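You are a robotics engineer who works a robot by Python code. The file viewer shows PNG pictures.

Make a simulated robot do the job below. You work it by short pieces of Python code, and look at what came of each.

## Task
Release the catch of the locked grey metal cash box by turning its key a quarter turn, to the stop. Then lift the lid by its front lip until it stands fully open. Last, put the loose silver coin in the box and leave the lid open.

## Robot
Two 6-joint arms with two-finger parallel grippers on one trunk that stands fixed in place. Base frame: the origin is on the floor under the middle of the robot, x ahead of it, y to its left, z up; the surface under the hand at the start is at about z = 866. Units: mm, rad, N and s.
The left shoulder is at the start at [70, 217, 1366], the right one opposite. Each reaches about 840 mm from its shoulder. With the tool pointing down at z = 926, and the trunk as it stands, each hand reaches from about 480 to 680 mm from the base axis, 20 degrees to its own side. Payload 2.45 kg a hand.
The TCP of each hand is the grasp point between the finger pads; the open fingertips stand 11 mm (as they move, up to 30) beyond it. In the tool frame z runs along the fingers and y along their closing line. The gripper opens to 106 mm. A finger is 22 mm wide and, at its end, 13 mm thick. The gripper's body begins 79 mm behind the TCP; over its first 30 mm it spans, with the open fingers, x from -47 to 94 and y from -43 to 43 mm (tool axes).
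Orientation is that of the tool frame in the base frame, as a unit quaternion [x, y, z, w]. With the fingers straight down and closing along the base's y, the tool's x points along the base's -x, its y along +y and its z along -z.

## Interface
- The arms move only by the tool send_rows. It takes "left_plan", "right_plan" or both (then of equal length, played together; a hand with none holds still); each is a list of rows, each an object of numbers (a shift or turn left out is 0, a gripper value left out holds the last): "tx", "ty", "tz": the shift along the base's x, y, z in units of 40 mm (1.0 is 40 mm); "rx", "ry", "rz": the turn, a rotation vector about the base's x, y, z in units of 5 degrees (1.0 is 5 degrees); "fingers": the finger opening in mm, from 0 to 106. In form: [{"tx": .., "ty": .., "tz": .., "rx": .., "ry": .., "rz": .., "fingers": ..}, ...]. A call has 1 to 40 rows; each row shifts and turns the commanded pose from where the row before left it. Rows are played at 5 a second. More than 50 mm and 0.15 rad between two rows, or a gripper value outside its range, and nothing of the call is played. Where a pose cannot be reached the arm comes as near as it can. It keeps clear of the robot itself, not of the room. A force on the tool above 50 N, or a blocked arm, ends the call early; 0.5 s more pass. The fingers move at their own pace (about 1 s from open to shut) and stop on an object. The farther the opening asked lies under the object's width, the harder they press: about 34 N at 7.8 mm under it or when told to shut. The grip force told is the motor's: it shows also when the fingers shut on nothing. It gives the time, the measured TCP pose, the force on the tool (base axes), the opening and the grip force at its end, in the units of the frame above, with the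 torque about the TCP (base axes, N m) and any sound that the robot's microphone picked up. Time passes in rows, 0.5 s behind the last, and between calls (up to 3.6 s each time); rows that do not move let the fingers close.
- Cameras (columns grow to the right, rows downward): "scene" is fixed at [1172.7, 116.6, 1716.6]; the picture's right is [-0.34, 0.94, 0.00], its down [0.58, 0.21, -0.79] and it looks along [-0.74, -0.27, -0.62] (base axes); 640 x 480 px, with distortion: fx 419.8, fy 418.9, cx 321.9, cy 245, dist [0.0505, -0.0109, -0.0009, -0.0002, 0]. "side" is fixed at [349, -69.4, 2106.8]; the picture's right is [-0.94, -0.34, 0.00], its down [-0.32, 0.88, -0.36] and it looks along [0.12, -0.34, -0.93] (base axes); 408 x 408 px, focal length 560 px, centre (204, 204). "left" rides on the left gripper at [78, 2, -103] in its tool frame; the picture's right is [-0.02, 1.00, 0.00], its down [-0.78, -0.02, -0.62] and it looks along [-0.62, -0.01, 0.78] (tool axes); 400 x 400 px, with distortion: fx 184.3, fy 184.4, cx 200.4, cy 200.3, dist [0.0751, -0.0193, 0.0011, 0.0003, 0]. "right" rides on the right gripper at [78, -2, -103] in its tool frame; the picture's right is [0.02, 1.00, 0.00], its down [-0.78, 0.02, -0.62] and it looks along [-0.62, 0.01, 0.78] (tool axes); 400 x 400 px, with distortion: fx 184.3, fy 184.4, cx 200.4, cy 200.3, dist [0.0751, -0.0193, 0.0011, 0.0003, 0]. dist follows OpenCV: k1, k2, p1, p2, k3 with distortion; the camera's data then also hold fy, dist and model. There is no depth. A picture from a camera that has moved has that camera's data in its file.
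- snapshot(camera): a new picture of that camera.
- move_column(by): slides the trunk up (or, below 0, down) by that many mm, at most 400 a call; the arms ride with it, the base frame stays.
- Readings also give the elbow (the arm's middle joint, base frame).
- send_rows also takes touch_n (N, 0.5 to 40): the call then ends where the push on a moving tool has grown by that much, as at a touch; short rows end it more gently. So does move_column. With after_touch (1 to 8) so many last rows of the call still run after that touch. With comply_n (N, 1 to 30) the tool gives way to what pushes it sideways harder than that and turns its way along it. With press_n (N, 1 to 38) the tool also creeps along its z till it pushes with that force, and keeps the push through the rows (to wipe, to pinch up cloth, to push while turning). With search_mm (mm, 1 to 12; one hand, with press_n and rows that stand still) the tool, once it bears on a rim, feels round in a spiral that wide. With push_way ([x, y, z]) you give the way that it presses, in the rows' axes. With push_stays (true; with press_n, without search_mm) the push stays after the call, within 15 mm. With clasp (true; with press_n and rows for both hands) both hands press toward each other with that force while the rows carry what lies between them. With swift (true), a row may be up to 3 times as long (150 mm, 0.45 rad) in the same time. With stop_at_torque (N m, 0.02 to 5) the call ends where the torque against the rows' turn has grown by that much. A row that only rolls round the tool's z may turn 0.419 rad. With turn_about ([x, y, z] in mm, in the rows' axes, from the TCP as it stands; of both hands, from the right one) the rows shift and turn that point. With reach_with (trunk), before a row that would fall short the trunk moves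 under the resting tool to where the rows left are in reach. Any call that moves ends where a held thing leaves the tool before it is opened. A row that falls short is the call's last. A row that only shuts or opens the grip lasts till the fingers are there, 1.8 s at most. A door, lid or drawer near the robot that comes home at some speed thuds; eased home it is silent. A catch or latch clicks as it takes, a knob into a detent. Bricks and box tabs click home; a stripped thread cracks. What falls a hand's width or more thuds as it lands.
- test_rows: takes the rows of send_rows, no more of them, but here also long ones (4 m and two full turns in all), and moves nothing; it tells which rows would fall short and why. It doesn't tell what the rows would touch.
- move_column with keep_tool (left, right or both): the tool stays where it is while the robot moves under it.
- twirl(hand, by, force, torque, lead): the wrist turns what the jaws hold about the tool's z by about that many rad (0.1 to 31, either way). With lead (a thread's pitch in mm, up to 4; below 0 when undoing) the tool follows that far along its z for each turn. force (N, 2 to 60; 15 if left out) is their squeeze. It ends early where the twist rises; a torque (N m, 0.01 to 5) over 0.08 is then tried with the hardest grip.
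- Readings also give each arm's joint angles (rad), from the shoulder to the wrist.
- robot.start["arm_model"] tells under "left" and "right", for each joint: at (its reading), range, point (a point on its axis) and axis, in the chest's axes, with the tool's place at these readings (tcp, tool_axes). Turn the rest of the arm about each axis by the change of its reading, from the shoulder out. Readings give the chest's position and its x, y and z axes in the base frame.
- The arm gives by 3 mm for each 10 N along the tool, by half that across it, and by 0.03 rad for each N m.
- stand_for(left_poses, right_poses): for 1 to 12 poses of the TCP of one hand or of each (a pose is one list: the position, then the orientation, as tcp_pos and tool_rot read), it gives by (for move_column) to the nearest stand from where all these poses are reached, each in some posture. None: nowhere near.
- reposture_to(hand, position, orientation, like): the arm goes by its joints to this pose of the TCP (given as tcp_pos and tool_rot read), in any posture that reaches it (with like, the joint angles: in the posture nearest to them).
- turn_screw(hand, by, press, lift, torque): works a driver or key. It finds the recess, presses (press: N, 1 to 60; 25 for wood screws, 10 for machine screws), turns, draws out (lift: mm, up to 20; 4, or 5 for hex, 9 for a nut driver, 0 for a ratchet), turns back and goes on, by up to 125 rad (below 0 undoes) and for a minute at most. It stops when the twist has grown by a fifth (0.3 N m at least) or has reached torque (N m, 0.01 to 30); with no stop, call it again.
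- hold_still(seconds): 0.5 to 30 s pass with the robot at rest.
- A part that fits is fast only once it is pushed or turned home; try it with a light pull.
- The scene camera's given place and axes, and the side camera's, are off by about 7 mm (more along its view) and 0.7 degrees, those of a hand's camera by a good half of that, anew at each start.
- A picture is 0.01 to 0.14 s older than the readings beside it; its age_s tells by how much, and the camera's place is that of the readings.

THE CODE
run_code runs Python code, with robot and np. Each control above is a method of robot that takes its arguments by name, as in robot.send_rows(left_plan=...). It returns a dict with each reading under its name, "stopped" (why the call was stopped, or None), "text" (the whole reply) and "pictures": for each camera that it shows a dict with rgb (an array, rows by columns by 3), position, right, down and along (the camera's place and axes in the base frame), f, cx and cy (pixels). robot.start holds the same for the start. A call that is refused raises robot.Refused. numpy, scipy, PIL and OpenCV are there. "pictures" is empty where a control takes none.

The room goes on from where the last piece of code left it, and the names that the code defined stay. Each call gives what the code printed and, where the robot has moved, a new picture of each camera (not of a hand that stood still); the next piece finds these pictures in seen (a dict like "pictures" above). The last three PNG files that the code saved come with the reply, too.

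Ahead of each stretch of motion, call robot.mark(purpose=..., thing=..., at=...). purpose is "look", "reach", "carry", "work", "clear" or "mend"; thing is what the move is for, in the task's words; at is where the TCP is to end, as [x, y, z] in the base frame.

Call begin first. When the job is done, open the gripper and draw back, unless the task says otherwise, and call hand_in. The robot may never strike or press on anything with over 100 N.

Request:
begin()

```text
The code runs in /workdir/runs/start0.
clock: 0.0
left_tcp_pos: [401.4, 336.5, 1256.5]
left_tool_rot: [0.0, 1.0, 0.0, 0.0]
left_contact_force: [0.8, -0.7, 0.0]
left_torque: [-0.03, 0.0, 0.0]
left_grip_width: 106.0
left_grasp_force: 0.1
left_joint angles: [-0.028, 2.34, 0.0, 2.075, 2.262, -1.201, 0.38]
left_elbow: [104.6, 430.2, 1569.8]
right_tcp_pos: [418.8, -446.4, 1309.4]
right_tool_rot: [-0.001, 1.0, 0.0, 0.0]
right_contact_force: [-0.2, 0.0, 0.0]
right_torque: [0.01, -0.02, 0.0]
right_grip_width: 105.8
right_grasp_force: 0.0
right_joint angles: [0.044, 2.138, 0.0, 1.742, 2.136, -1.52, 0.145]
right_elbow: [93.7, -468.9, 1528.2]
trunk travel left (down, up): [-839.0, 101.0]
chest position: [2.5, -0.8, 1366.3]
chest axes: [[1.0, 0.0004, -0.0021], [-0.0004, 1.0, 0.0004], [0.0021, -0.0004, 1.0]]
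at 0 s; pictures: scene, right, left, side
```

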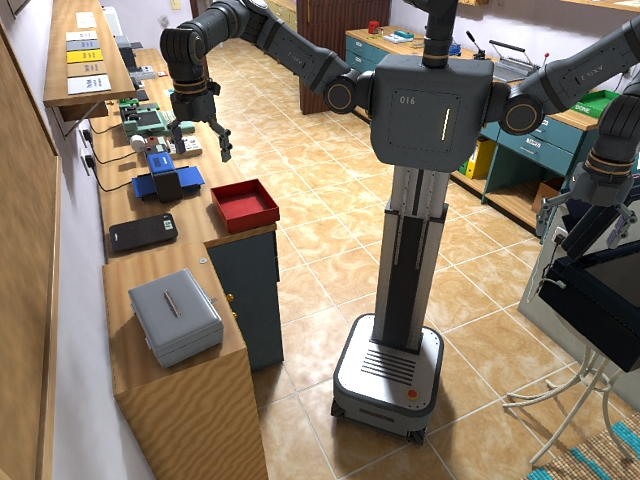

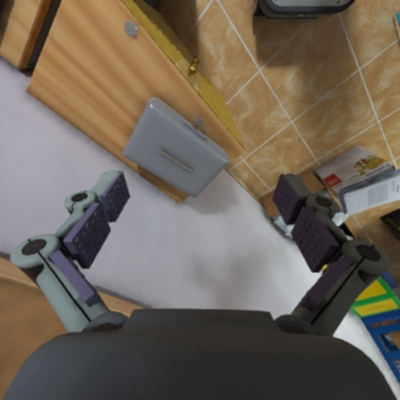

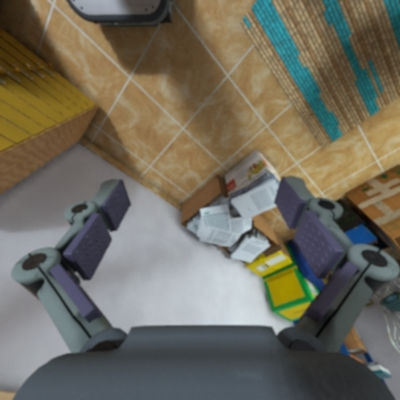

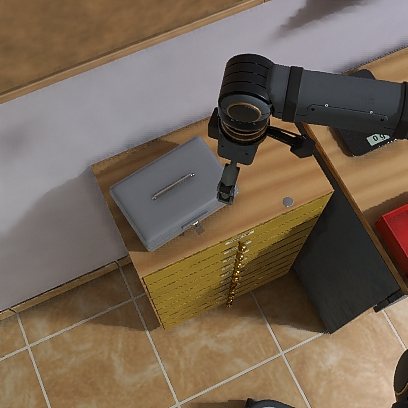

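```python
import numpy as np, cv2
from PIL import Image
st=robot.start
print(st.keys())
for k,v in st['pictures'].items():
    print(k,{a:(b if a!='rgb' else b.shape) for a,b in v.items()})
print(st['arm_model'])
def crop(p,box,s,name):
    im=Image.fromarray(p['rgb']).crop(box)
    im=im.resize((im.width*s,im.height*s),Image.BICUBIC); im.save(name)
P=st['pictures']
crop(P['scene'],(100,230,260,390),6,'a.png')
crop(P['side'],(90,120,310,290),5,'b.png')
crop(P['right'],(100,0,260,220),5,'c.png')
```

```text
dict_keys(['stopped', 'text', 'clock', 'left_tcp_pos', 'left_tool_rot', 'left_contact_force', 'left_torque', 'left_grip_width', 'left_grasp_force', 'left_joint angles', 'left_elbow', 'right_tcp_pos', 'right_tool_rot', 'right_contact_force', 'right_torque', 'right_grip_width', 'right_grasp_force', 'right_joint angles', 'right_elbow', 'trunk travel left (down, up)', 'chest position', 'chest axes', 'pictures', 'arm_model'])
scene {'position': array([1172.7,  116.6, 1716.6]), 'right': array([-0.3378,  0.9412,  0.    ]), 'down': array([ 0.582 ,  0.2089, -0.7859]), 'along': array([-0.7397, -0.2655, -0.6184]), 'f': 419.8, 'cx': 321.9, 'cy': 245.0, 'fy': 418.9, 'dist': array([ 0.0505, -0.0109, -0.0009, -0.0002,  0.    ]), 'model': 'radial', 'age_s': 0.028, 'rgb': (480, 640, 3)}
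right {'position': array([ 339.6, -447.1, 1412. ]), 'right': array([-0.0217,  0.9997,  0.0014]), 'down': array([0.7843, 0.0161, 0.6202]), 'along': array([ 0.62  ,  0.0146, -0.7844]), 'f': 184.3, 'cx': 200.4, 'cy': 200.3, 'fy': 184.4, 'dist': array([ 0.0751, -0.0193,  0.0011,  0.0003,  0.    ]), 'model': 'radial', 'age_s': 0.055, 'rgb': (400, 400, 3)}
left {'position': array([ 326. ,  338.6, 1358.8]), 'right': array([2.000e-02, 9.998e-01, 2.000e-04]), 'down': array([ 0.782 , -0.0158,  0.6231]), 'along': array([ 0.623 , -0.0123, -0.7821]), 'f': 184.3, 'cx': 200.4, 'cy': 200.3, 'fy': 184.4, 'dist': array([ 0.0751, -0.0193,  0.0011,  0.0003,  0.    ]), 'model': 'radial', 'age_s': 0.029, 'rgb': (400, 400, 3)}
side {'position': array([ 349. ,  -69.4, 2106.8]), 'right': array([-0.9407, -0.3393,  0.    ]), 'down': array([-0.3171,  0.8789, -0.3563]), 'along': array([ 0.1209, -0.3351, -0.9344]), 'f': 560.4, 'cx': 204.0, 'cy': 204.0, 'age_s': 0.031, 'rgb': (408, 408, 3)}
{'left': {'at': [-0.02758, 2.33996, 0.0, 2.07502, 2.2623, -1.20096, 0.38118], 'range': [[-1.15192, 2.96706], [-0.40143, 2.56563], [0.0, 0.0], [0.03491, 2.51327], [-2.86234, 2.86234], [-2.00713, 0.95993], [-3.00197, 3.00197]], 'point': [[67.2, 148.1, 0.5], [67.2, 217.2, 0.5], [68.7, 281.3, 62.6], [102.0, 431.1, 206.6], [206.2, 413.8, 187.3], [396.2, 337.7, 108.7], [396.4, 337.7, 53.7]], 'axis': [[0.0, -1.0, 0.0004], [0.9997, 0.0, -0.0255], [0.0, 0.0, 0.0], [-0.0183, 0.6953, -0.7185], [-0.8666, 0.3473, 0.3582], [-0.3724, -0.9281, -0.0011], [-0.0036, 0.0003, 1.0]], 'slides': [False, False, False, False, False, False, False], 'tcp': [397.0, 337.6, -108.3], 'tool_axes': [[-1.0, 0.0003, -0.0036], [0.0003, 1.0, -0.0003], [0.0036, -0.0003, -1.0]]}, 'right': {'at': [0.04311, 2.1375, 0.0, 1.74254, 2.13698, -1.52001, 0.14399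], 'range': [[-1.15192, 2.96706], [-0.40143, 2.56563], [0.0, 0.0], [0.03491, 2.51327], [-2.86234, 2.86234], [-2.00713, 0.95993], [-3.00197, 3.00197]], 'point': [[67.2, -147.2, 0.6], [67.2, -216.2, 0.7], [65.0, -291.5, 48.6], [89.5, -467.2, 161.7], [195.8, -476.9, 172.7], [412.5, -445.3, 162.3], [412.7, -445.4, 107.3]], 'axis': [[0.0, -1.0, 0.0004], [-0.999, 0.0, -0.0451], [0.0, 0.0, 0.0], [-0.038, 0.5371, 0.8427], [0.9884, 0.1441, -0.0472], [0.1443, -0.9895, 0.0007], [0.0036, -0.0002, -1.0]], 'slides': [False, False, False, False, False, False, False], 'tcp': [413.3, -445.4, -54.7], 'tool_axes': [[-1.0, -0.0008, -0.0036], [-0.0008, 1.0, -0.0002], [0.0036, -0.0002, -1.0]]}}
at 0 s; pictures: a.png, b.png, c.png
```

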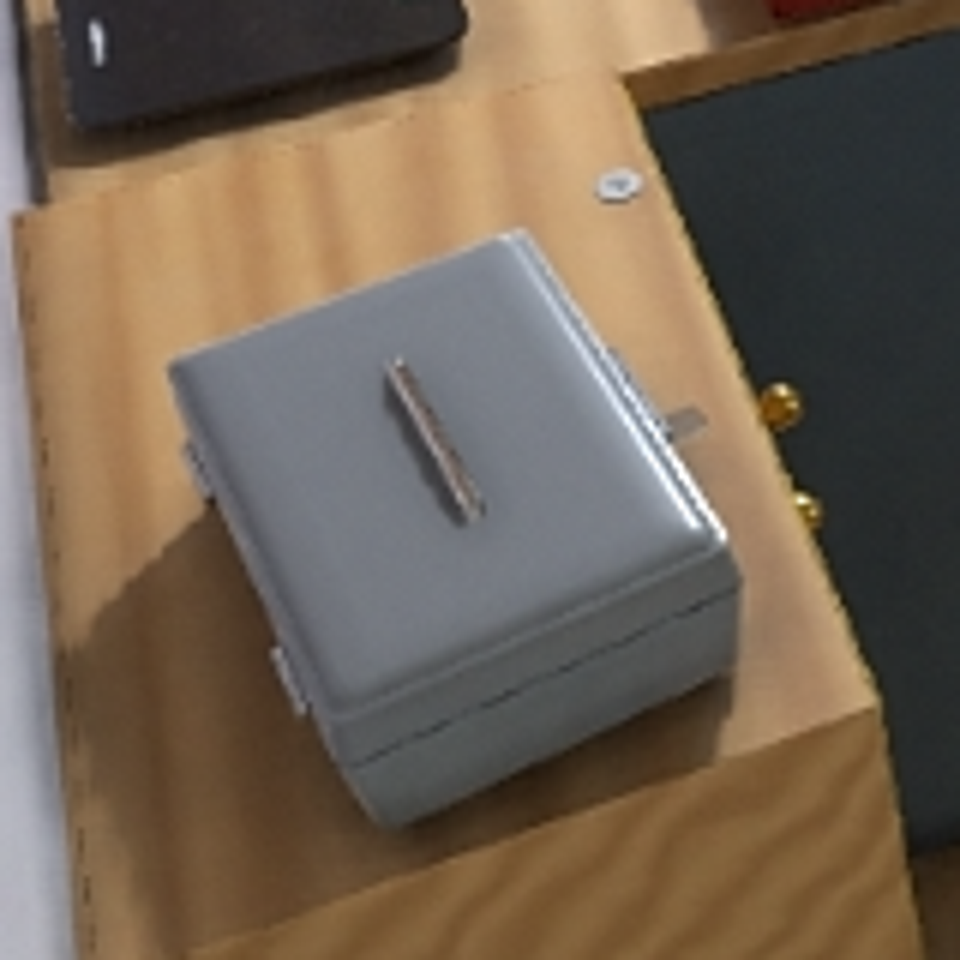

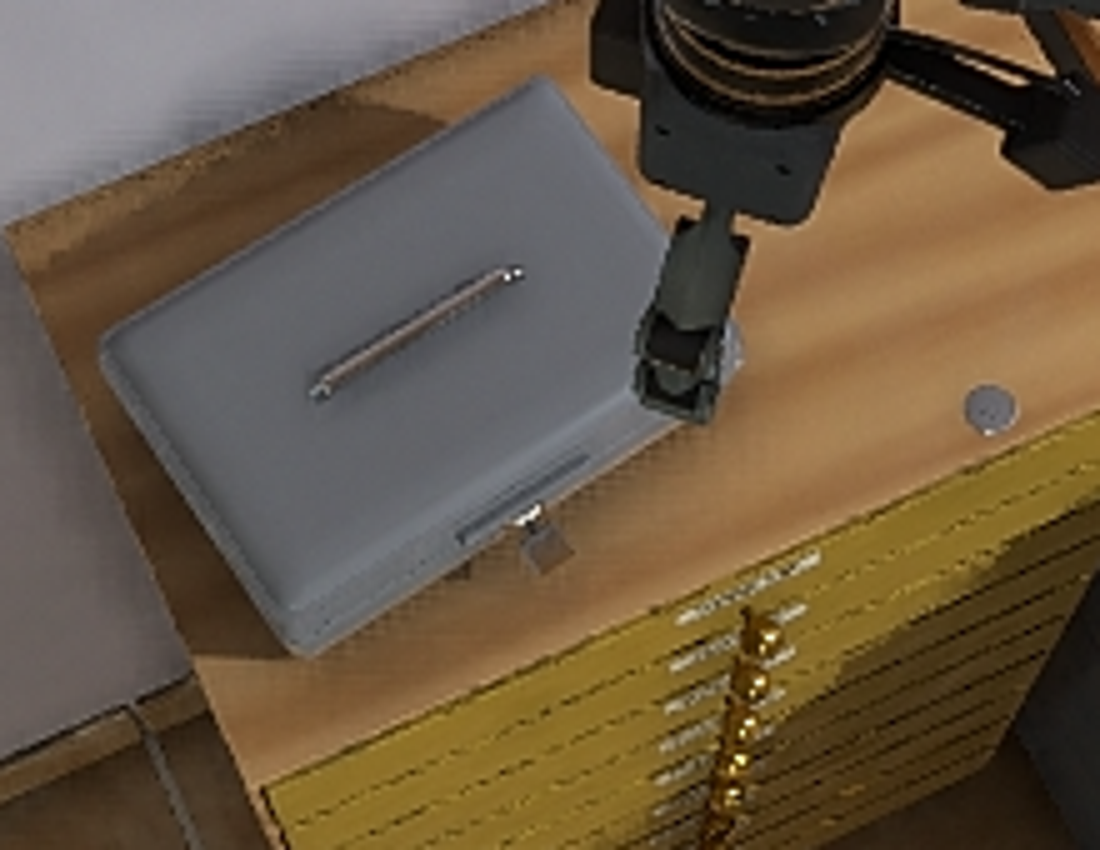

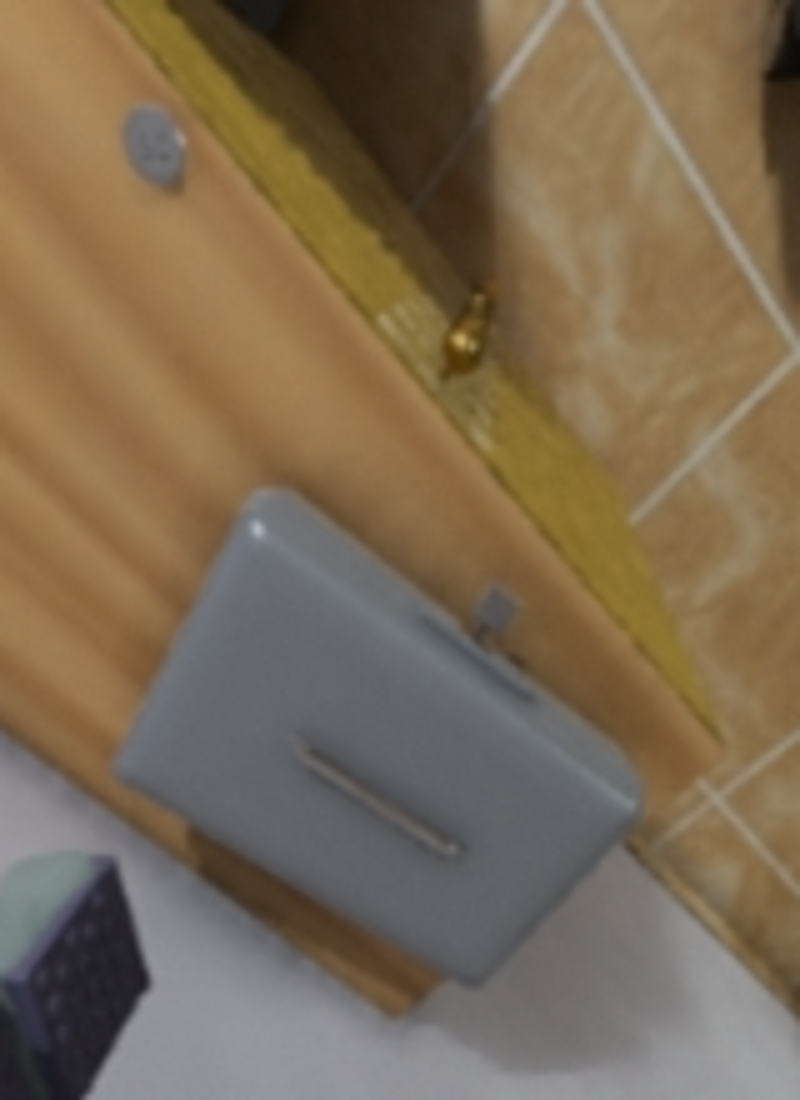

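```python
from scipy.spatial.transform import Rotation as Rot
from scipy.optimize import least_squares
def KD(p):
    K=np.array([[p['f'],0,p['cx']],[0,p.get('fy',p['f']),p['cy']],[0,0,1.]])
    D=np.array(p.get('dist',np.zeros(5)),float)
    return K,D
def ray(p,uv):
    K,D=KD(p)
    x=cv2.undistortPoints(np.array([[uv]],float),K,D)[0,0]
    d=x[0]*p['right']+x[1]*p['down']+p['along']
    return np.array(p['position'],float),d/np.linalg.norm(d)
def proj(p,X):
    K,D=KD(p)
    X=np.atleast_2d(np.array(X,float))-p['position']
    c=np.stack([X@p['right'],X@p['down'],X@p['along']],1)
    return cv2.projectPoints(c,np.zeros(3),np.zeros(3),K,D)[0][:,0]
def tri(obs):
    A=np.zeros((3,3));b=np.zeros(3);R=[]
    for p,uv in obs:
        o,d=ray(p,uv);M=np.eye(3)-np.outer(d,d);A+=M;b+=M@o;R.append((o,M))
    X=np.linalg.solve(A,b)
    return X.round(1),[round(float(np.linalg.norm(M@(X-o))),1) for o,M in R]
def onz(p,uv,z):
    o,d=ray(p,uv);return (o+d*(z-o[2])/d[2]).round(1)
a=lambda u,v:(P['scene'],(100+(u+.5)/6-.5,230+(v+.5)/6-.5))
b=lambda u,v:(P['side'],(90+(u+.5)/5-.5,120+(v+.5)/5-.5))
c=lambda u,v:(P['right'],(100+(u+.5)/5-.5,0+(v+.5)/5-.5))
print('coin',tri([a(619,185),b(990,409),c(154,144)]))
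print('key',tri([a(686,422),b(548,548),c(496,608)]))
print('h1',tri([a(398,364),b(513,272),c(300,745)]))
print('h2',tri([a(474,512),b(320,388),c(455,850)]))
print('cab corner front',tri([a(876,706),b(262,790),c(722,750)]))
print('cab corner back',tri([b(5,230),c(400,1018)]))
print('box top FL',tri([a(722,540),b(290,612),c(637,808)]))
print('box top BL',tri([a(335,712),b(105,350),c(470,983)]))
print('box top BR',tri([a(172,365),b(540,78),c(118,770)]))
print('box top FR',tri([a(515,235),c(258,528)]))
print('lip R',tri([a(612,350),b(588,460),c(425,615)]))
print('lip L',tri([b(462,543),c(537,697)]))
def avg(cam,n=8):
    ps=[robot.snapshot(camera=cam) for _ in range(n)]
    p=dict(ps[-1]['pictures'][cam]); p['rgb']=np.mean([q['pictures'][cam]['rgb'].astype(float) for q in ps],0).round().astype(np.uint8)
    print(ps[-1].get('clock'))
    return p
r=robot.snapshot(camera='side'); print(r['text'])
print(np.abs(r['pictures']['side']['rgb'].astype(int)-P['side']['rgb']).mean())
crop(P['side'],(170,205,225,245),18,'a.png')
crop(P['right'],(175,105,225,150),18,'b.png')
crop(P['scene'],(0,0,640,480),2,'c.png')
```

```text
coin (array([ 316.8, -604.2,  827.4]), [0.9, 7.5, 7.4])
key (array([ 493.6, -448.7,  867.4]), [1.0, 5.3, 4.5])
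h1 (array([ 549.5, -553.1,  922.4]), [2.9, 3.7, 2.1])
h2 (array([ 612.7, -469.4,  921.6]), [2.4, 3.4, 1.7])
cab corner front (array([ 585.4, -302.6,  834.3]), [1.8, 3.2, 4.6])
cab corner back (array([ 811.4, -521.9,  838.7]), [2.8, 2.8])
box top FL (array([ 586.9, -365.6,  916.9]), [0.7, 4.3, 3.8])
box top BL (array([ 715.1, -459.1,  916.7]), [1.2, 2.8, 2.2])
box top BR (array([ 573.6, -659.3,  909.4]), [3.5, 4.6, 3.5])
box top FR (array([ 444.5, -563.7,  908.9]), [0.2, 0.2])
lip R (array([ 488.5, -485.9,  897.3]), [1.3, 4.2, 3.2])
lip L (array([ 527.9, -426.1,  905.2]), [4.0, 4.0])
taken
0.7977580738177624
at 0 s; pictures: a.png, b.png, c.png
```

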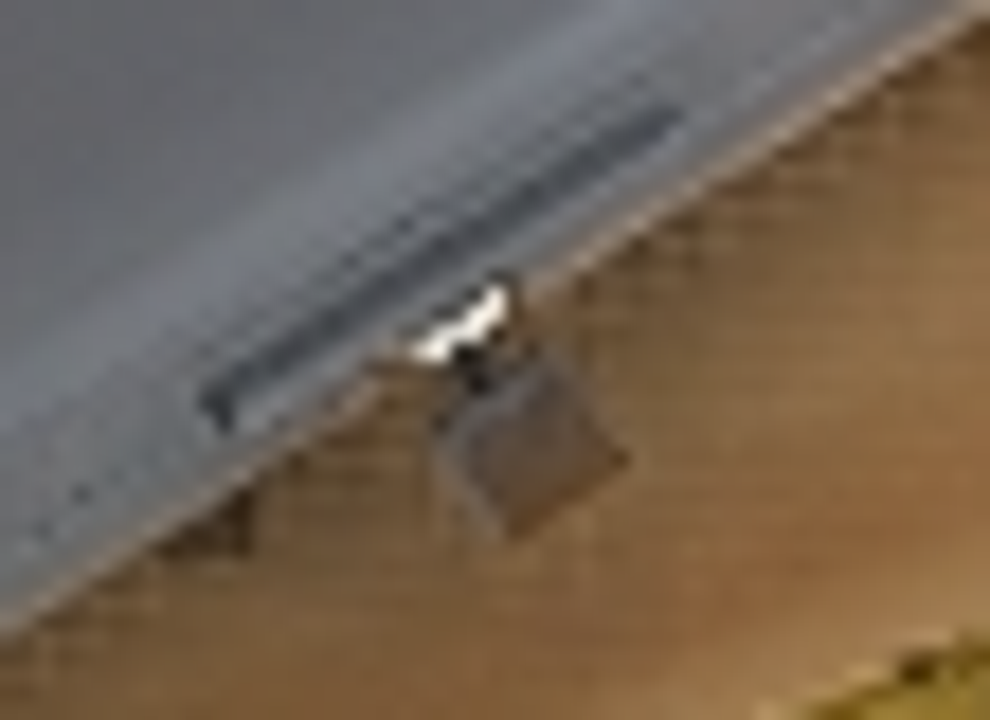

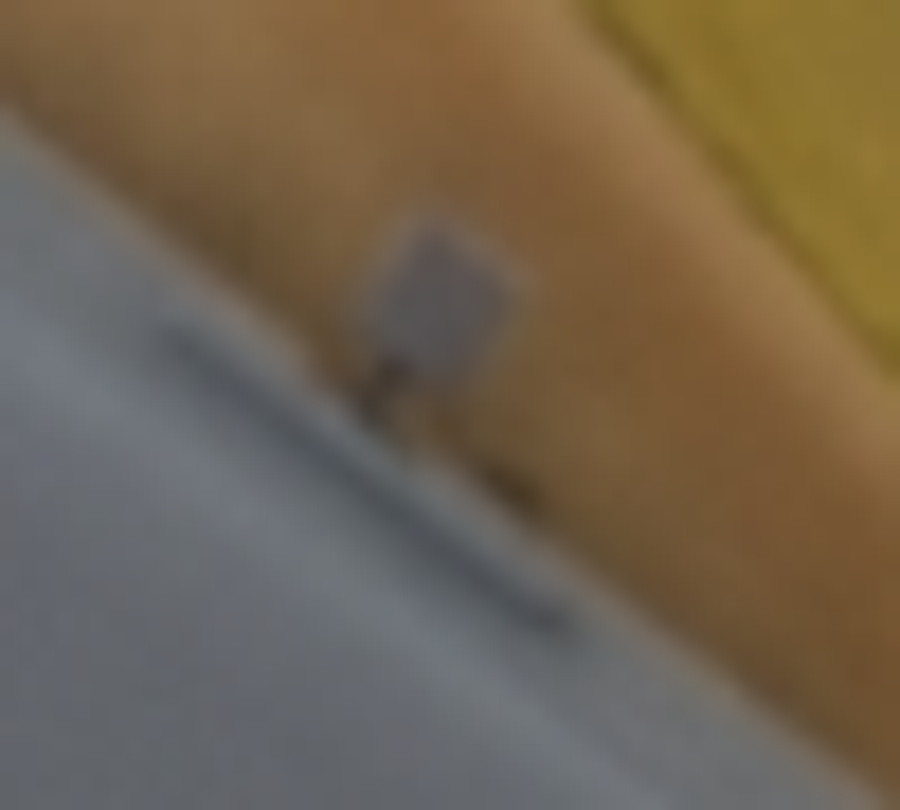

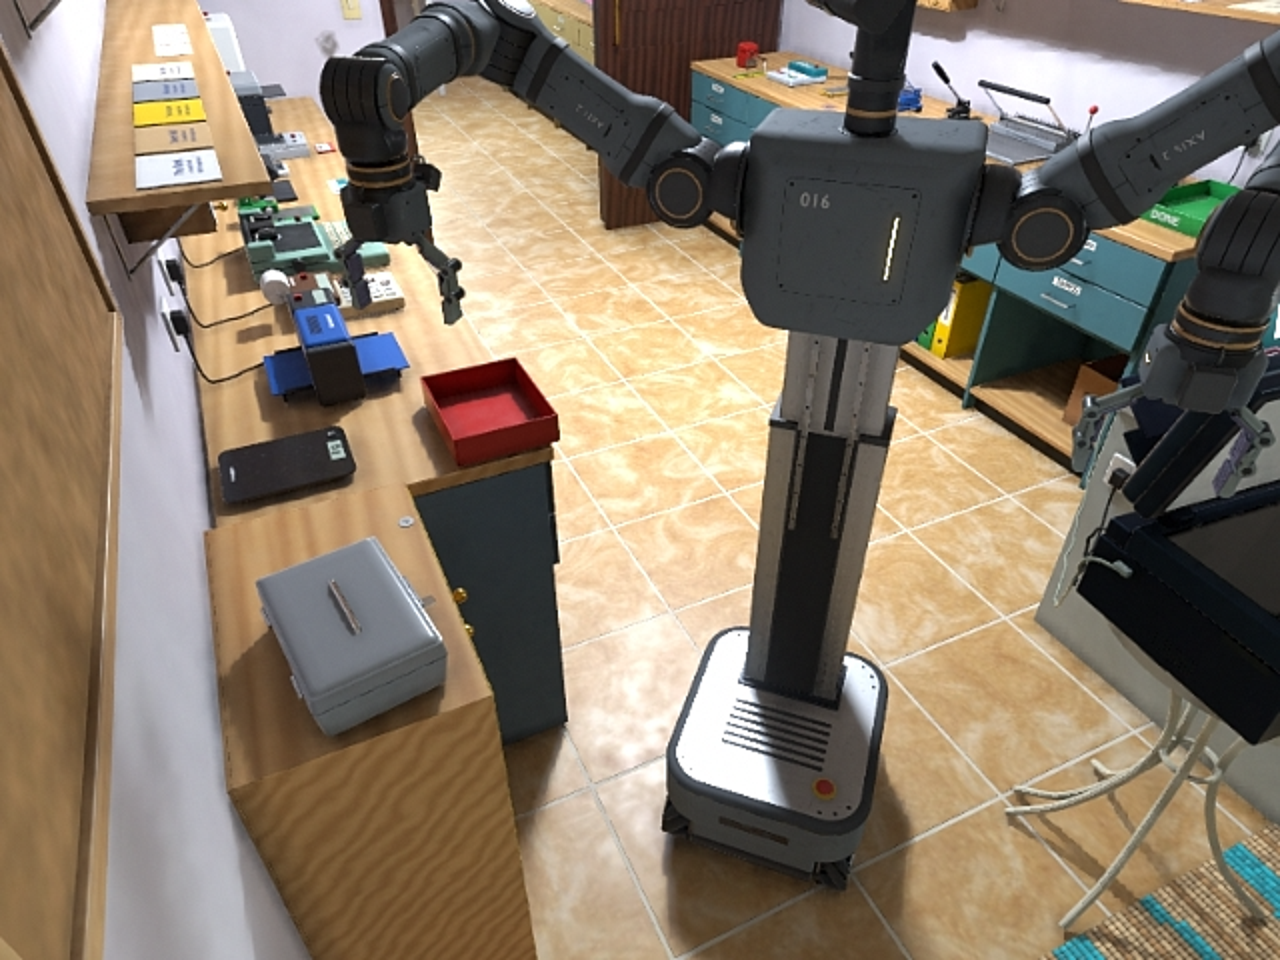

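```python
M=st['arm_model']['right']
AT=np.array(M['at']);RG=np.array(M['range']);PT=np.array(M['point']);AX=np.array(M['axis'])
def fk(q,chest=np.array(st['chest position']),CA=np.array(st['chest axes']),allp=False):
    R=np.eye(3);t=np.zeros(3);pts=[]
    for i in range(7):
        pts.append(R@PT[i]+t)
        if np.linalg.norm(AX[i])<.5: continue
        Ri=Rot.from_rotvec(AX[i]/np.linalg.norm(AX[i])*(q[i]-AT[i])).as_matrix()
        t=t+R@(PT[i]-Ri@PT[i]);R=R@Ri
    p=chest+CA.T@(R@np.array(M['tcp'])+t);T=CA.T@R@np.array(M['tool_axes']).T
    if allp: return p,T,[chest+CA.T@x for x in pts]
    return p,T
print(fk(st['right_joint angles']))
IDX=[0,1,3,4,5,6]
def ik(p,R,q0,dz=0):
    ch=np.array(st['chest position'])+[0,0,dz]
    def f(x):
        q=np.zeros(7);q[IDX]=x
        pp,T=fk(q,ch)
        return np.r_[pp-p,200*Rot.from_matrix(T@R.T).as_rotvec()]
    s=least_squares(f,np.clip(np.array(q0)[IDX],RG[IDX,0]+1e-3,RG[IDX,1]-1e-3),bounds=(RG[IDX,0],RG[IDX,1]))
    q=np.zeros(7);q[IDX]=s.x
    return q,np.linalg.norm(s.fun)
def tool(az,pitch,roll):
    # z at azimuth az, pitch down; roll 0 = camera (tool x) on top ; roll + = clockwise seen from behind
    az,pitch,roll=np.radians([az,pitch,roll])
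    z=np.array([np.cos(az)*np.cos(pitch),np.sin(az)*np.cos(pitch),-np.sin(pitch)])
    x=np.array([np.cos(az)*np.sin(pitch),np.sin(az)*np.sin(pitch),np.cos(pitch)])
    x=Rot.from_rotvec(z*roll).apply(x)
    return np.stack([x,np.cross(z,x),z],1)
print(tool(0,90,180).round(2))
np.set_printoptions(suppress=True,precision=3,linewidth=150)
key=np.array([494,-449,867.])
q0=np.array(st['right_joint angles'])
rng=np.random.default_rng(0)
for dz in (0,-100,-200,-300):
  for roll in (-90,0,90,180):
    sols=[]
    for k in range(12):
        q,e=ik(key,tool(-36,0,roll),q0 if k==0 else rng.uniform(RG[:,0],RG[:,1]),dz)
        if e<1 and not any(np.abs(q-s).max()<.05 for s in sols): sols.append(q)
    print(dz,roll,[s.round(2).tolist() for s in sols])
for uv in [(505,405),(532,463),(590,385)]: print(onz(P['scene'],uv,0))
for z in (700,900,1100): print(onz(P['scene'],(555,260),z))
print('knob',tri([a(780,403),b(765,638),c(464,348)]))
print('shelf',[onz(P['scene'],(135,92),z) for z in (1300,1400,1500)])
```

```text
(array([ 416.01373646, -446.40107858, 1311.07093642]), array([[-1.00000505e+00,  2.39412372e-04,  2.83128591e-03],
       [ 2.37454614e-04,  9.99999699e-01, -1.24591690e-03],
       [-2.83158387e-03, -1.24319666e-03, -1.00000400e+00]]))
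[[-1. -0.  0.]
 [-0.  1.  0.]
 [-0. -0. -1.]]
0 -90 [[-0.09, 0.22, 0.0, 1.04, 1.02, 0.76, 0.97], [-0.09, 0.22, 0.0, 1.04, -2.12, -0.76, -2.17]]
0 0 [[-0.09, 0.22, 0.0, 1.04, -2.12, -0.76, -0.6], [-0.09, 0.22, 0.0, 1.04, 1.02, 0.76, 2.54]]
0 90 [[-0.09, 0.22, 0.0, 1.04, -2.12, -0.76, 0.97], [-0.09, 0.22, 0.0, 1.04, 1.02, 0.76, -2.17]]
0 180 [[-0.09, 0.22, 0.0, 1.04, -2.12, -0.76, 2.54], [-0.09, 0.22, 0.0, 1.04, 1.02, 0.76, -0.6]]
-100 -90 [[-0.29, 0.32, 0.0, 1.56, 1.51, 0.68, 0.48], [-0.29, 0.32, 0.0, 1.56, -1.63, -0.68, -2.66]]
-100 0 [[-0.29, 0.32, 0.0, 1.56, 1.51, 0.68, 2.05], [-0.29, 0.32, 0.0, 1.56, -1.63, -0.68, -1.09]]
-100 90 [[-0.29, 0.32, 0.0, 1.56, -1.63, -0.68, 0.48]]
-100 180 [[-0.29, 0.32, 0.0, 1.56, -1.63, -0.68, 2.05], [-0.29, 0.32, 0.0, 1.56, 1.51, 0.68, -1.09]]
-200 -90 [[-0.38, 0.51, 0.0, 1.93, 1.98, 0.8, 0.09]]
-200 0 [[-0.38, 0.51, 0.0, 1.93, -1.16, -0.8, -1.48], [-0.38, 0.51, 0.0, 1.93, 1.98, 0.8, 1.66]]
-200 90 [[-0.38, 0.51, 0.0, 1.93, -1.16, -0.8, 0.09]]
-200 180 [[-0.38, 0.51, 0.0, 1.93, -1.16, -0.8, 1.66], [-0.38, 0.51, 0.0, 1.93, 1.98, 0.8, -1.48]]
-300 -90 [[-0.94, 2.23, 0.0, 2.2, -0.15, -1.69, -2.08]]
-300 0 [[-0.94, 2.23, 0.0, 2.2, -0.15, -1.69, -0.51], [-0.42, 0.91, 0.0, 2.2, -0.77, -1.11, -1.57]]
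-300 90 [[-0.94, 2.23, 0.0, 2.2, -0.15, -1.69, 1.06], [-0.42, 0.91, 0.0, 2.2, -0.77, -1.11, -0.0]]
-300 180 [[-0.42, 0.91, 0.0, 2.2, -0.77, -1.11, 1.57], [-0.94, 2.23, 0.0, 2.2, -0.15, -1.69, 2.63]]
[-76.8 525.7   0. ]
[147.8 625.8   0. ]
[-317.3  883.7    0. ]
[-249.1  521.5  700. ]
[ 30.6 441.8 900. ]
[ 310.3  362.2 1100. ]
knob (array([ 387.7, -470.6,  773. ]), [1.9, 5.5, 7.1])
shelf [array([ 180.1, -816.8, 1300. ]), array([ 418.3, -592.7, 1400. ]), array([ 656.6, -368.7, 1500. ])]
at 0 s; pictures: none, as the robot has not moved
```

```python
def onplane(p,uv,nrm,s):
    o,d=ray(p,uv);nrm=np.array(nrm,float);return (o+d*(s-o@nrm)/(d@nrm)).round(1)
e1=onz(*b(262,790),832);e2=onz(*b(1100,410),832);ed=(e1-e2)/np.linalg.norm(e1-e2);nc=np.array([ed[1],-ed[0],0]);print(e1,e2,nc,e1@nc,onz(*b(5,230),832)@nc)
sw=onz(*b(5,230),832)@nc+15
print('shelf back',onplane(P['scene'],(44,102),nc,sw))
def allsol(p,R,dz,N=14):
    sols=[]
    for k in range(N):
        q,e=ik(p,R,q0 if k==0 else rng.uniform(RG[:,0],RG[:,1]),dz)
        if e<1 and not any(np.abs(q-s).max()<.05 for s in sols): sols.append(q)
    return sorted([s[IDX].round(2).tolist() for s in sols],key=lambda s:(s[1]>1.57,s[4]>0))
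n=tool(-36,0,0)[:,2];up=np.array([0,0,1.])
lip=np.array([508,-456,897.]);H=lip+170*n
for dz in (-100,-200,-300):
    print('dz',dz)
    print(' pre',allsol(key-80*n+30*up,tool(-36,0,-90),dz))
    print(' key',allsol(key,tool(-36,0,-90),dz))
    for ang,pit in ((0,0),(50,20),(105,10),(105,40)):
        t=np.radians(ang);p=H-170*np.cos(t)*n+170*np.sin(t)*up
        print(' lid',ang,pit,p.round(),allsol(p,tool(-36,pit,0),dz))
    print(' coin',allsol(np.array([317,-604,850.]),tool(-46,90,0),dz))
    print(' drop',allsol(np.array([550,-510,860.]),tool(-36,90,0),dz))
    print(' drop70',allsol(np.array([550,-510,860.]),tool(-36,70,0),dz))
crop(P['left'],(0,0,400,400),2,'a.png')
crop(P['scene'],(480,100,640,480),3,'b.png')
```

```text
[ 587.2 -306.   832. ] [ 273.8 -619.8  832. ] [ 0.708 -0.707  0.   ] 631.7144587079483 949.4207628994676
shelf back [  205.2 -1159.3  1233.8]
dz -100
 pre [[-0.53, 0.25, 1.87, -1.63, -0.74, -2.77], [-0.53, 0.25, 1.87, 1.51, 0.74, 0.37]]
 key [[-0.29, 0.32, 1.56, 1.51, 0.68, 0.48]]
 lid 0 0 [ 508. -456.  897.] [[-0.27, 0.37, 1.64, -1.47, -0.68, -1.23], [-0.28, 0.37, 1.64, 1.67, 0.68, 1.91]]
 lid 50 20 [ 557. -492. 1027.] [[-0.11, 0.88, 1.96, -0.18, -1.04, -1.97], [-0.84, 2.26, 1.96, 0.11, -1.09, -0.59]]
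 lid 105 10 [ 681. -582. 1061.] [[0.41, 0.63, 1.32, -0.34, -0.61, -2.23], [0.41, 0.63, 1.32, 2.81, 0.61, 0.91], [-1.14, 2.51, 1.32, 0.12, -0.81, -0.32]]
 lid 105 40 [ 681. -582. 1061.] [[0.72, 0.63, 1.16, 0.18, -1.13, -2.76], [-1.0, 2.51, 1.16, 1.47, -0.27, -1.68], [-1.0, 2.51, 1.16, -1.67, 0.27, 1.46]]
 coin []
 drop [[0.71, 0.57, 0.8, 0.42, -1.6, -2.9]]
 drop70 [[0.33, 0.65, 1.3, 0.46, -1.37, -2.67]]
dz -200
 pre [[-0.61, 0.46, 2.21, 1.93, 0.9, 0.03]]
 key [[-0.38, 0.51, 1.93, 1.98, 0.8, 0.09]]
 lid 0 0 [ 508. -456.  897.] [[-0.34, 0.59, 1.97, -1.02, -0.85, -1.56], [-0.34, 0.59, 1.97, 2.12, 0.85, 1.58]]
 lid 50 20 [ 557. -492. 1027.] [[-0.04, 1.24, 2.09, 0.12, -1.2, -1.87], [-0.36, 1.9, 2.09, 0.26, -1.08, -1.2]]
 lid 105 10 [ 681. -582. 1061.] [[0.52, 0.71, 1.45, -0.11, -0.8, -2.43], [-0.83, 2.43, 1.45, 0.2, -0.72, -0.59]]
 lid 105 40 [ 681. -582. 1061.] [[0.92, 0.64, 1.18, 0.17, -1.32, -2.84], [-0.77, 2.5, 1.18, 1.85, -0.4, -2.13], [-0.77, 2.5, 1.18, -1.3, 0.4, 1.01]]
 coin []
 drop [[0.75, 0.64, 1.02, 0.47, -1.85, -2.84], [-1.12, 2.5, 1.02, 2.82, -0.94, -2.91], [-1.12, 2.5, 1.02, -0.33, 0.94, 0.23]]
 drop70 [[0.4, 0.77, 1.47, 0.56, -1.6, -2.62], [-0.88, 2.37, 1.47, 2.07, -0.49, -2.3], [-0.88, 2.37, 1.47, -1.07, 0.49, 0.84]]
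dz -300
 pre [[-0.67, 1.27, 2.49, -0.72, -1.51, -2.94]]
 key []
 lid 0 0 [ 508. -456.  897.] [[-0.37, 1.04, 2.21, -0.63, -1.17, -1.56], [-0.78, 2.1, 2.21, -0.2, -1.58, -0.68]]
 lid 50 20 [ 557. -492. 1027.] [[0.22, 1.34, 2.1, 0.38, -1.33, -2.0], [-0.0, 1.8, 2.1, 0.53, -1.14, -1.6]]
 lid 105 10 [ 681. -582. 1061.] [[0.73, 0.73, 1.47, 0.01, -0.97, -2.62], [-0.59, 2.42, 1.47, 0.42, -0.61, -0.92], [-0.59, 2.42, 1.47, -2.72, 0.61, 2.22]]
 lid 105 40 [ 681. -582. 1061.] [[1.2, 0.6, 1.08, 0.08, -1.46, -2.95], [-0.65, 2.55, 1.08, 2.15, -0.57, -2.47], [-0.65, 2.55, 1.08, -0.99, 0.57, 0.67]]
 coin []
 drop [[-0.88, 2.48, 1.08, 2.69, -1.12, -2.84]]
 drop70 [[0.58, 0.82, 1.53, 0.6, -1.82, -2.63], [-0.59, 2.32, 1.53, 2.05, -0.74, -2.36], [-0.59, 2.32, 1.53, -1.09, 0.74, 0.78]]
at 0 s; pictures: a.png, b.png
```

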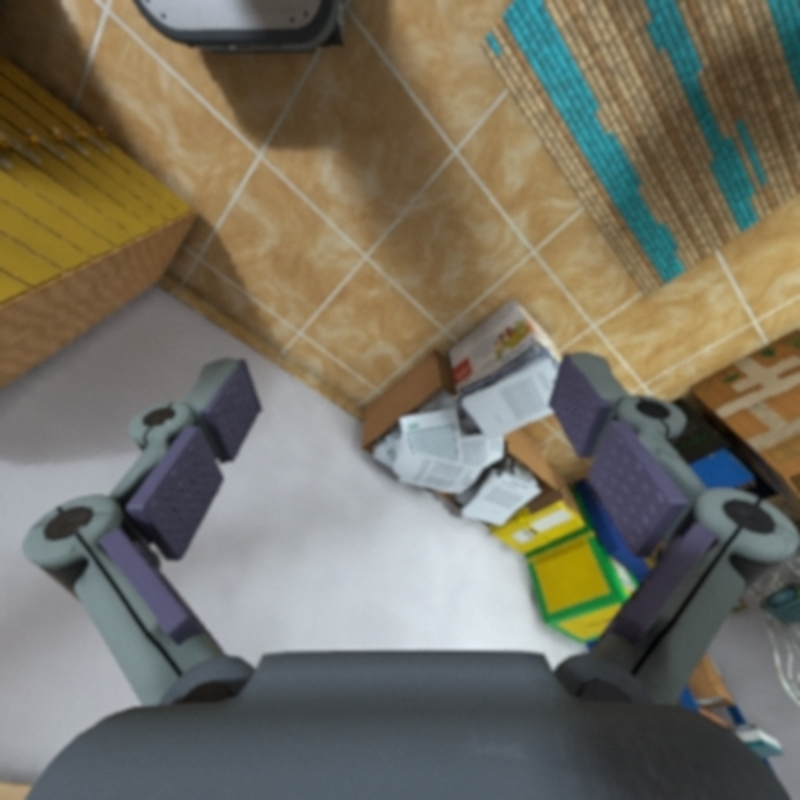

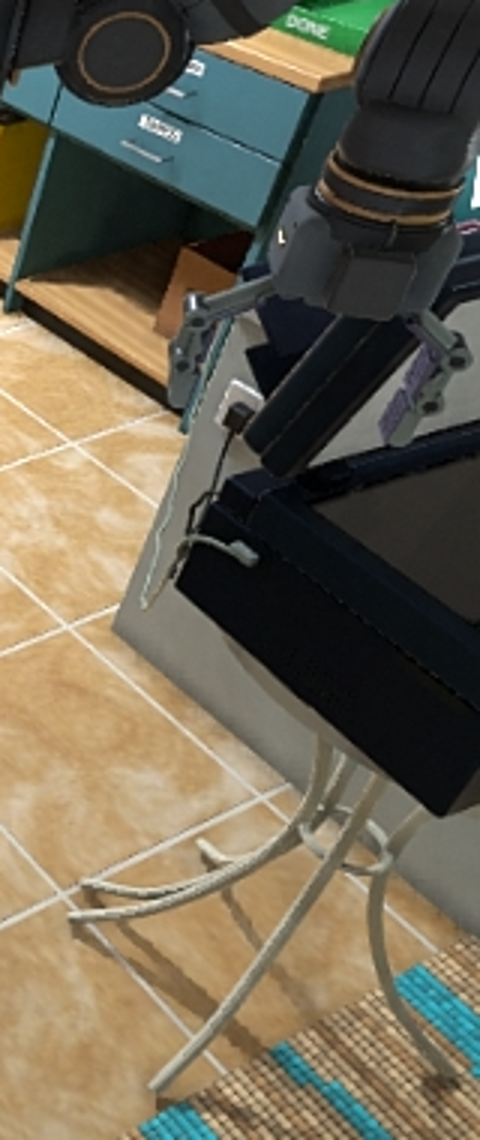

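```python
def Q(l): 
    q=np.zeros(7);q[IDX]=l;return q
qu=Q([-0.94, 2.23,2.2, -0.15, -1.69, 1.06]);qd=Q([-0.38, 0.51, 1.93, -1.16, -0.8, 0.09])
for dz in (-240,-270,-300,-330,-360,-400,-450):
    print(dz)
    for back,h in ((15,0),(50,0),(80,0),(80,40)):
        q,e=ik(key-back*n+h*up,tool(-36,0,90),qu,dz);print('  ',back,h,q[IDX].round(2),round(e,1))
for dz in (0,-60,-120,-200):
    print('down',dz)
    for back,h in ((15,0),(80,0),(120,40)):
        q,e=ik(key-back*n+h*up,tool(-36,0,90),qd,dz);print('  ',back,h,q[IDX].round(2),round(e,1),fk(q,np.array(st['chest position'])+[0,0,dz],allp=True)[2][3].round())
    for h in (0,120):
        q,e=ik(np.array([317,-604,862.+h]),tool(-36,90,180),Q([.6,.8,1.3,.5,-1.7,0]),dz);print('   coin',q[IDX].round(2),round(e,1))
def pose(p,R): return list(map(float,p))+Rot.from_matrix(R).as_quat().tolist()
print(robot.stand_for(right_poses=[pose(key-18*n,tool(-36,0,r)) for r in (90,0,180)]+[pose(key-90*n,tool(-36,0,90)),pose([317,-604,862],tool(-36,90,180)),pose([560,-510,870],tool(-36,90,180))])['text'])
crop(P['scene'],(150,60,250,175),8,'a.png')
crop(P['scene'],(525,140,640,260),8,'b.png')
```

```text
-240
   15 0 [-1.15  2.43  2.13 -0.04 -1.75  1.29] 10.7
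   50 0 [-1.15  2.41  2.23 -0.06 -1.84  1.28] 15.0
   80 0 [-1.15  2.39  2.32 -0.08 -1.91  1.26] 20.7
   80 40 [-1.12  2.45  2.36 -0.02 -2.    1.28] 0.0
-270
   15 0 [-1.09  2.39  2.17 -0.06 -1.78  1.24] 0.0
   50 0 [-1.12  2.43  2.26 -0.03 -1.9   1.27] 0.0
   80 0 [-1.15  2.48  2.34  0.01 -2.    1.33] 1.7
   80 40 [-0.96  2.2   2.44 -0.21 -1.94  1.  ] 0.0
-300
   15 0 [-0.94  2.22  2.24 -0.16 -1.73  1.05] 0.0
   50 0 [-0.97  2.23  2.34 -0.17 -1.85  1.05] 0.0
   80 0 [-1.02  2.3   2.41 -0.13 -1.97  1.11] 0.0
   80 40 [-0.72  1.57  2.5  -0.56 -1.68  0.4 ] 1.5
-330
   15 0 [-0.76  1.95  2.31 -0.3  -1.64  0.76] 0.0
   50 0 [-0.76  1.85  2.41 -0.39 -1.71  0.67] 0.0
   80 0 [-0.82  1.86  2.49 -0.42 -1.82  0.67] 0.0
   80 40 [-0.63  1.56  2.51 -0.53 -1.69  0.35] 13.8
-360
   15 0 [-0.53  1.57  2.35 -0.43 -1.51  0.37] 4.3
   50 0 [-0.59  1.57  2.45 -0.47 -1.62  0.36] 6.9
   80 0 [-0.66  1.56  2.51 -0.54 -1.69  0.36] 9.2
   80 40 [-0.53  1.54  2.51 -0.5  -1.69  0.27] 26.9
-400
   15 0 [-0.4   1.57  2.39 -0.32 -1.54  0.27] 13.6
   50 0 [-0.45  1.57  2.5  -0.36 -1.66  0.26] 16.1
   80 0 [-0.53  1.54  2.51 -0.5  -1.69  0.27] 26.9
   80 40 [-0.44  1.89  2.51 -0.18 -1.79  0.5 ] 41.3
-450
   15 0 [-0.21  1.57  2.43 -0.17 -1.58  0.13] 21.1
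   50 0 [-0.24  1.57  2.51 -0.21 -1.67  0.14] 25.1
   80 0 [-0.41  1.97  2.51 -0.08 -1.79  0.55] 44.1
   80 40 [-0.2   2.2   2.51  0.28 -1.68  0.63] 50.8
down 0
   15 0 [-0.13  0.2   1.09 -2.11 -0.77  0.95] 0.0 [  60. -277. 1074.]
   80 0 [-0.31  0.14  1.26 -2.14 -0.82  0.91] 0.0 [   8. -257. 1077.]
   120 40 [-0.49  0.1   1.55 -2.07 -0.79  0.77] 0.0 [ -44. -247. 1092.]
   coin [-0.31  1.09  1.22  1.22 -1.12  0.28] 0.0
   coin [-0.56  1.57  1.33  1.73 -1.13  0.34] 29.1
down -60
   15 0 [-0.27  0.26  1.42 -1.84 -0.7   0.66] 0.0 [  22. -293. 1021.]
   80 0 [-0.43  0.18  1.57 -1.92 -0.75  0.67] 0.0 [ -27. -269. 1029.]
   120 40 [-0.59  0.14  1.81 -1.87 -0.74  0.54] 0.0 [ -71. -258. 1046.]
   coin [-0.74  1.57  1.38  1.75 -0.86  0.37] 3.5
   coin [-0.38  1.57  1.3   1.69 -1.38  0.33] 46.8
down -120
   15 0 [-0.35  0.34  1.68 -1.55 -0.7   0.39] 0.0 [   0. -315.  973.]
   80 0 [-0.52  0.24  1.83 -1.67 -0.73  0.41] 0.0 [ -49. -287.  981.]
   120 40 [-0.67  0.19  2.05 -1.64 -0.74  0.3 ] 0.0 [ -88. -274.  999.]
   coin [-0.56  1.57  1.33  1.73 -1.13  0.34] 29.1
   coin [-0.18  1.57  1.28  1.64 -1.61  0.33] 57.3
down -200
   15 0 [-0.42  0.5   1.97 -1.19 -0.82  0.1 ] 0.0 [ -10. -359.  916.]
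   80 0 [-0.6   0.38  2.12 -1.34 -0.82  0.11] 0.0 [ -61. -327.  921.]
   120 40 [-0.73  0.35  2.32 -1.32 -0.86  0.01] 0.0 [ -94. -318.  938.]
   coin [-0.31  1.57  1.29  1.68 -1.46  0.33] 51.1
   coin [ 0.09  1.57  1.27  1.56 -1.87  0.33] 59.4
by: None
at 0 s; pictures: scene, side, a.png, b.png
```

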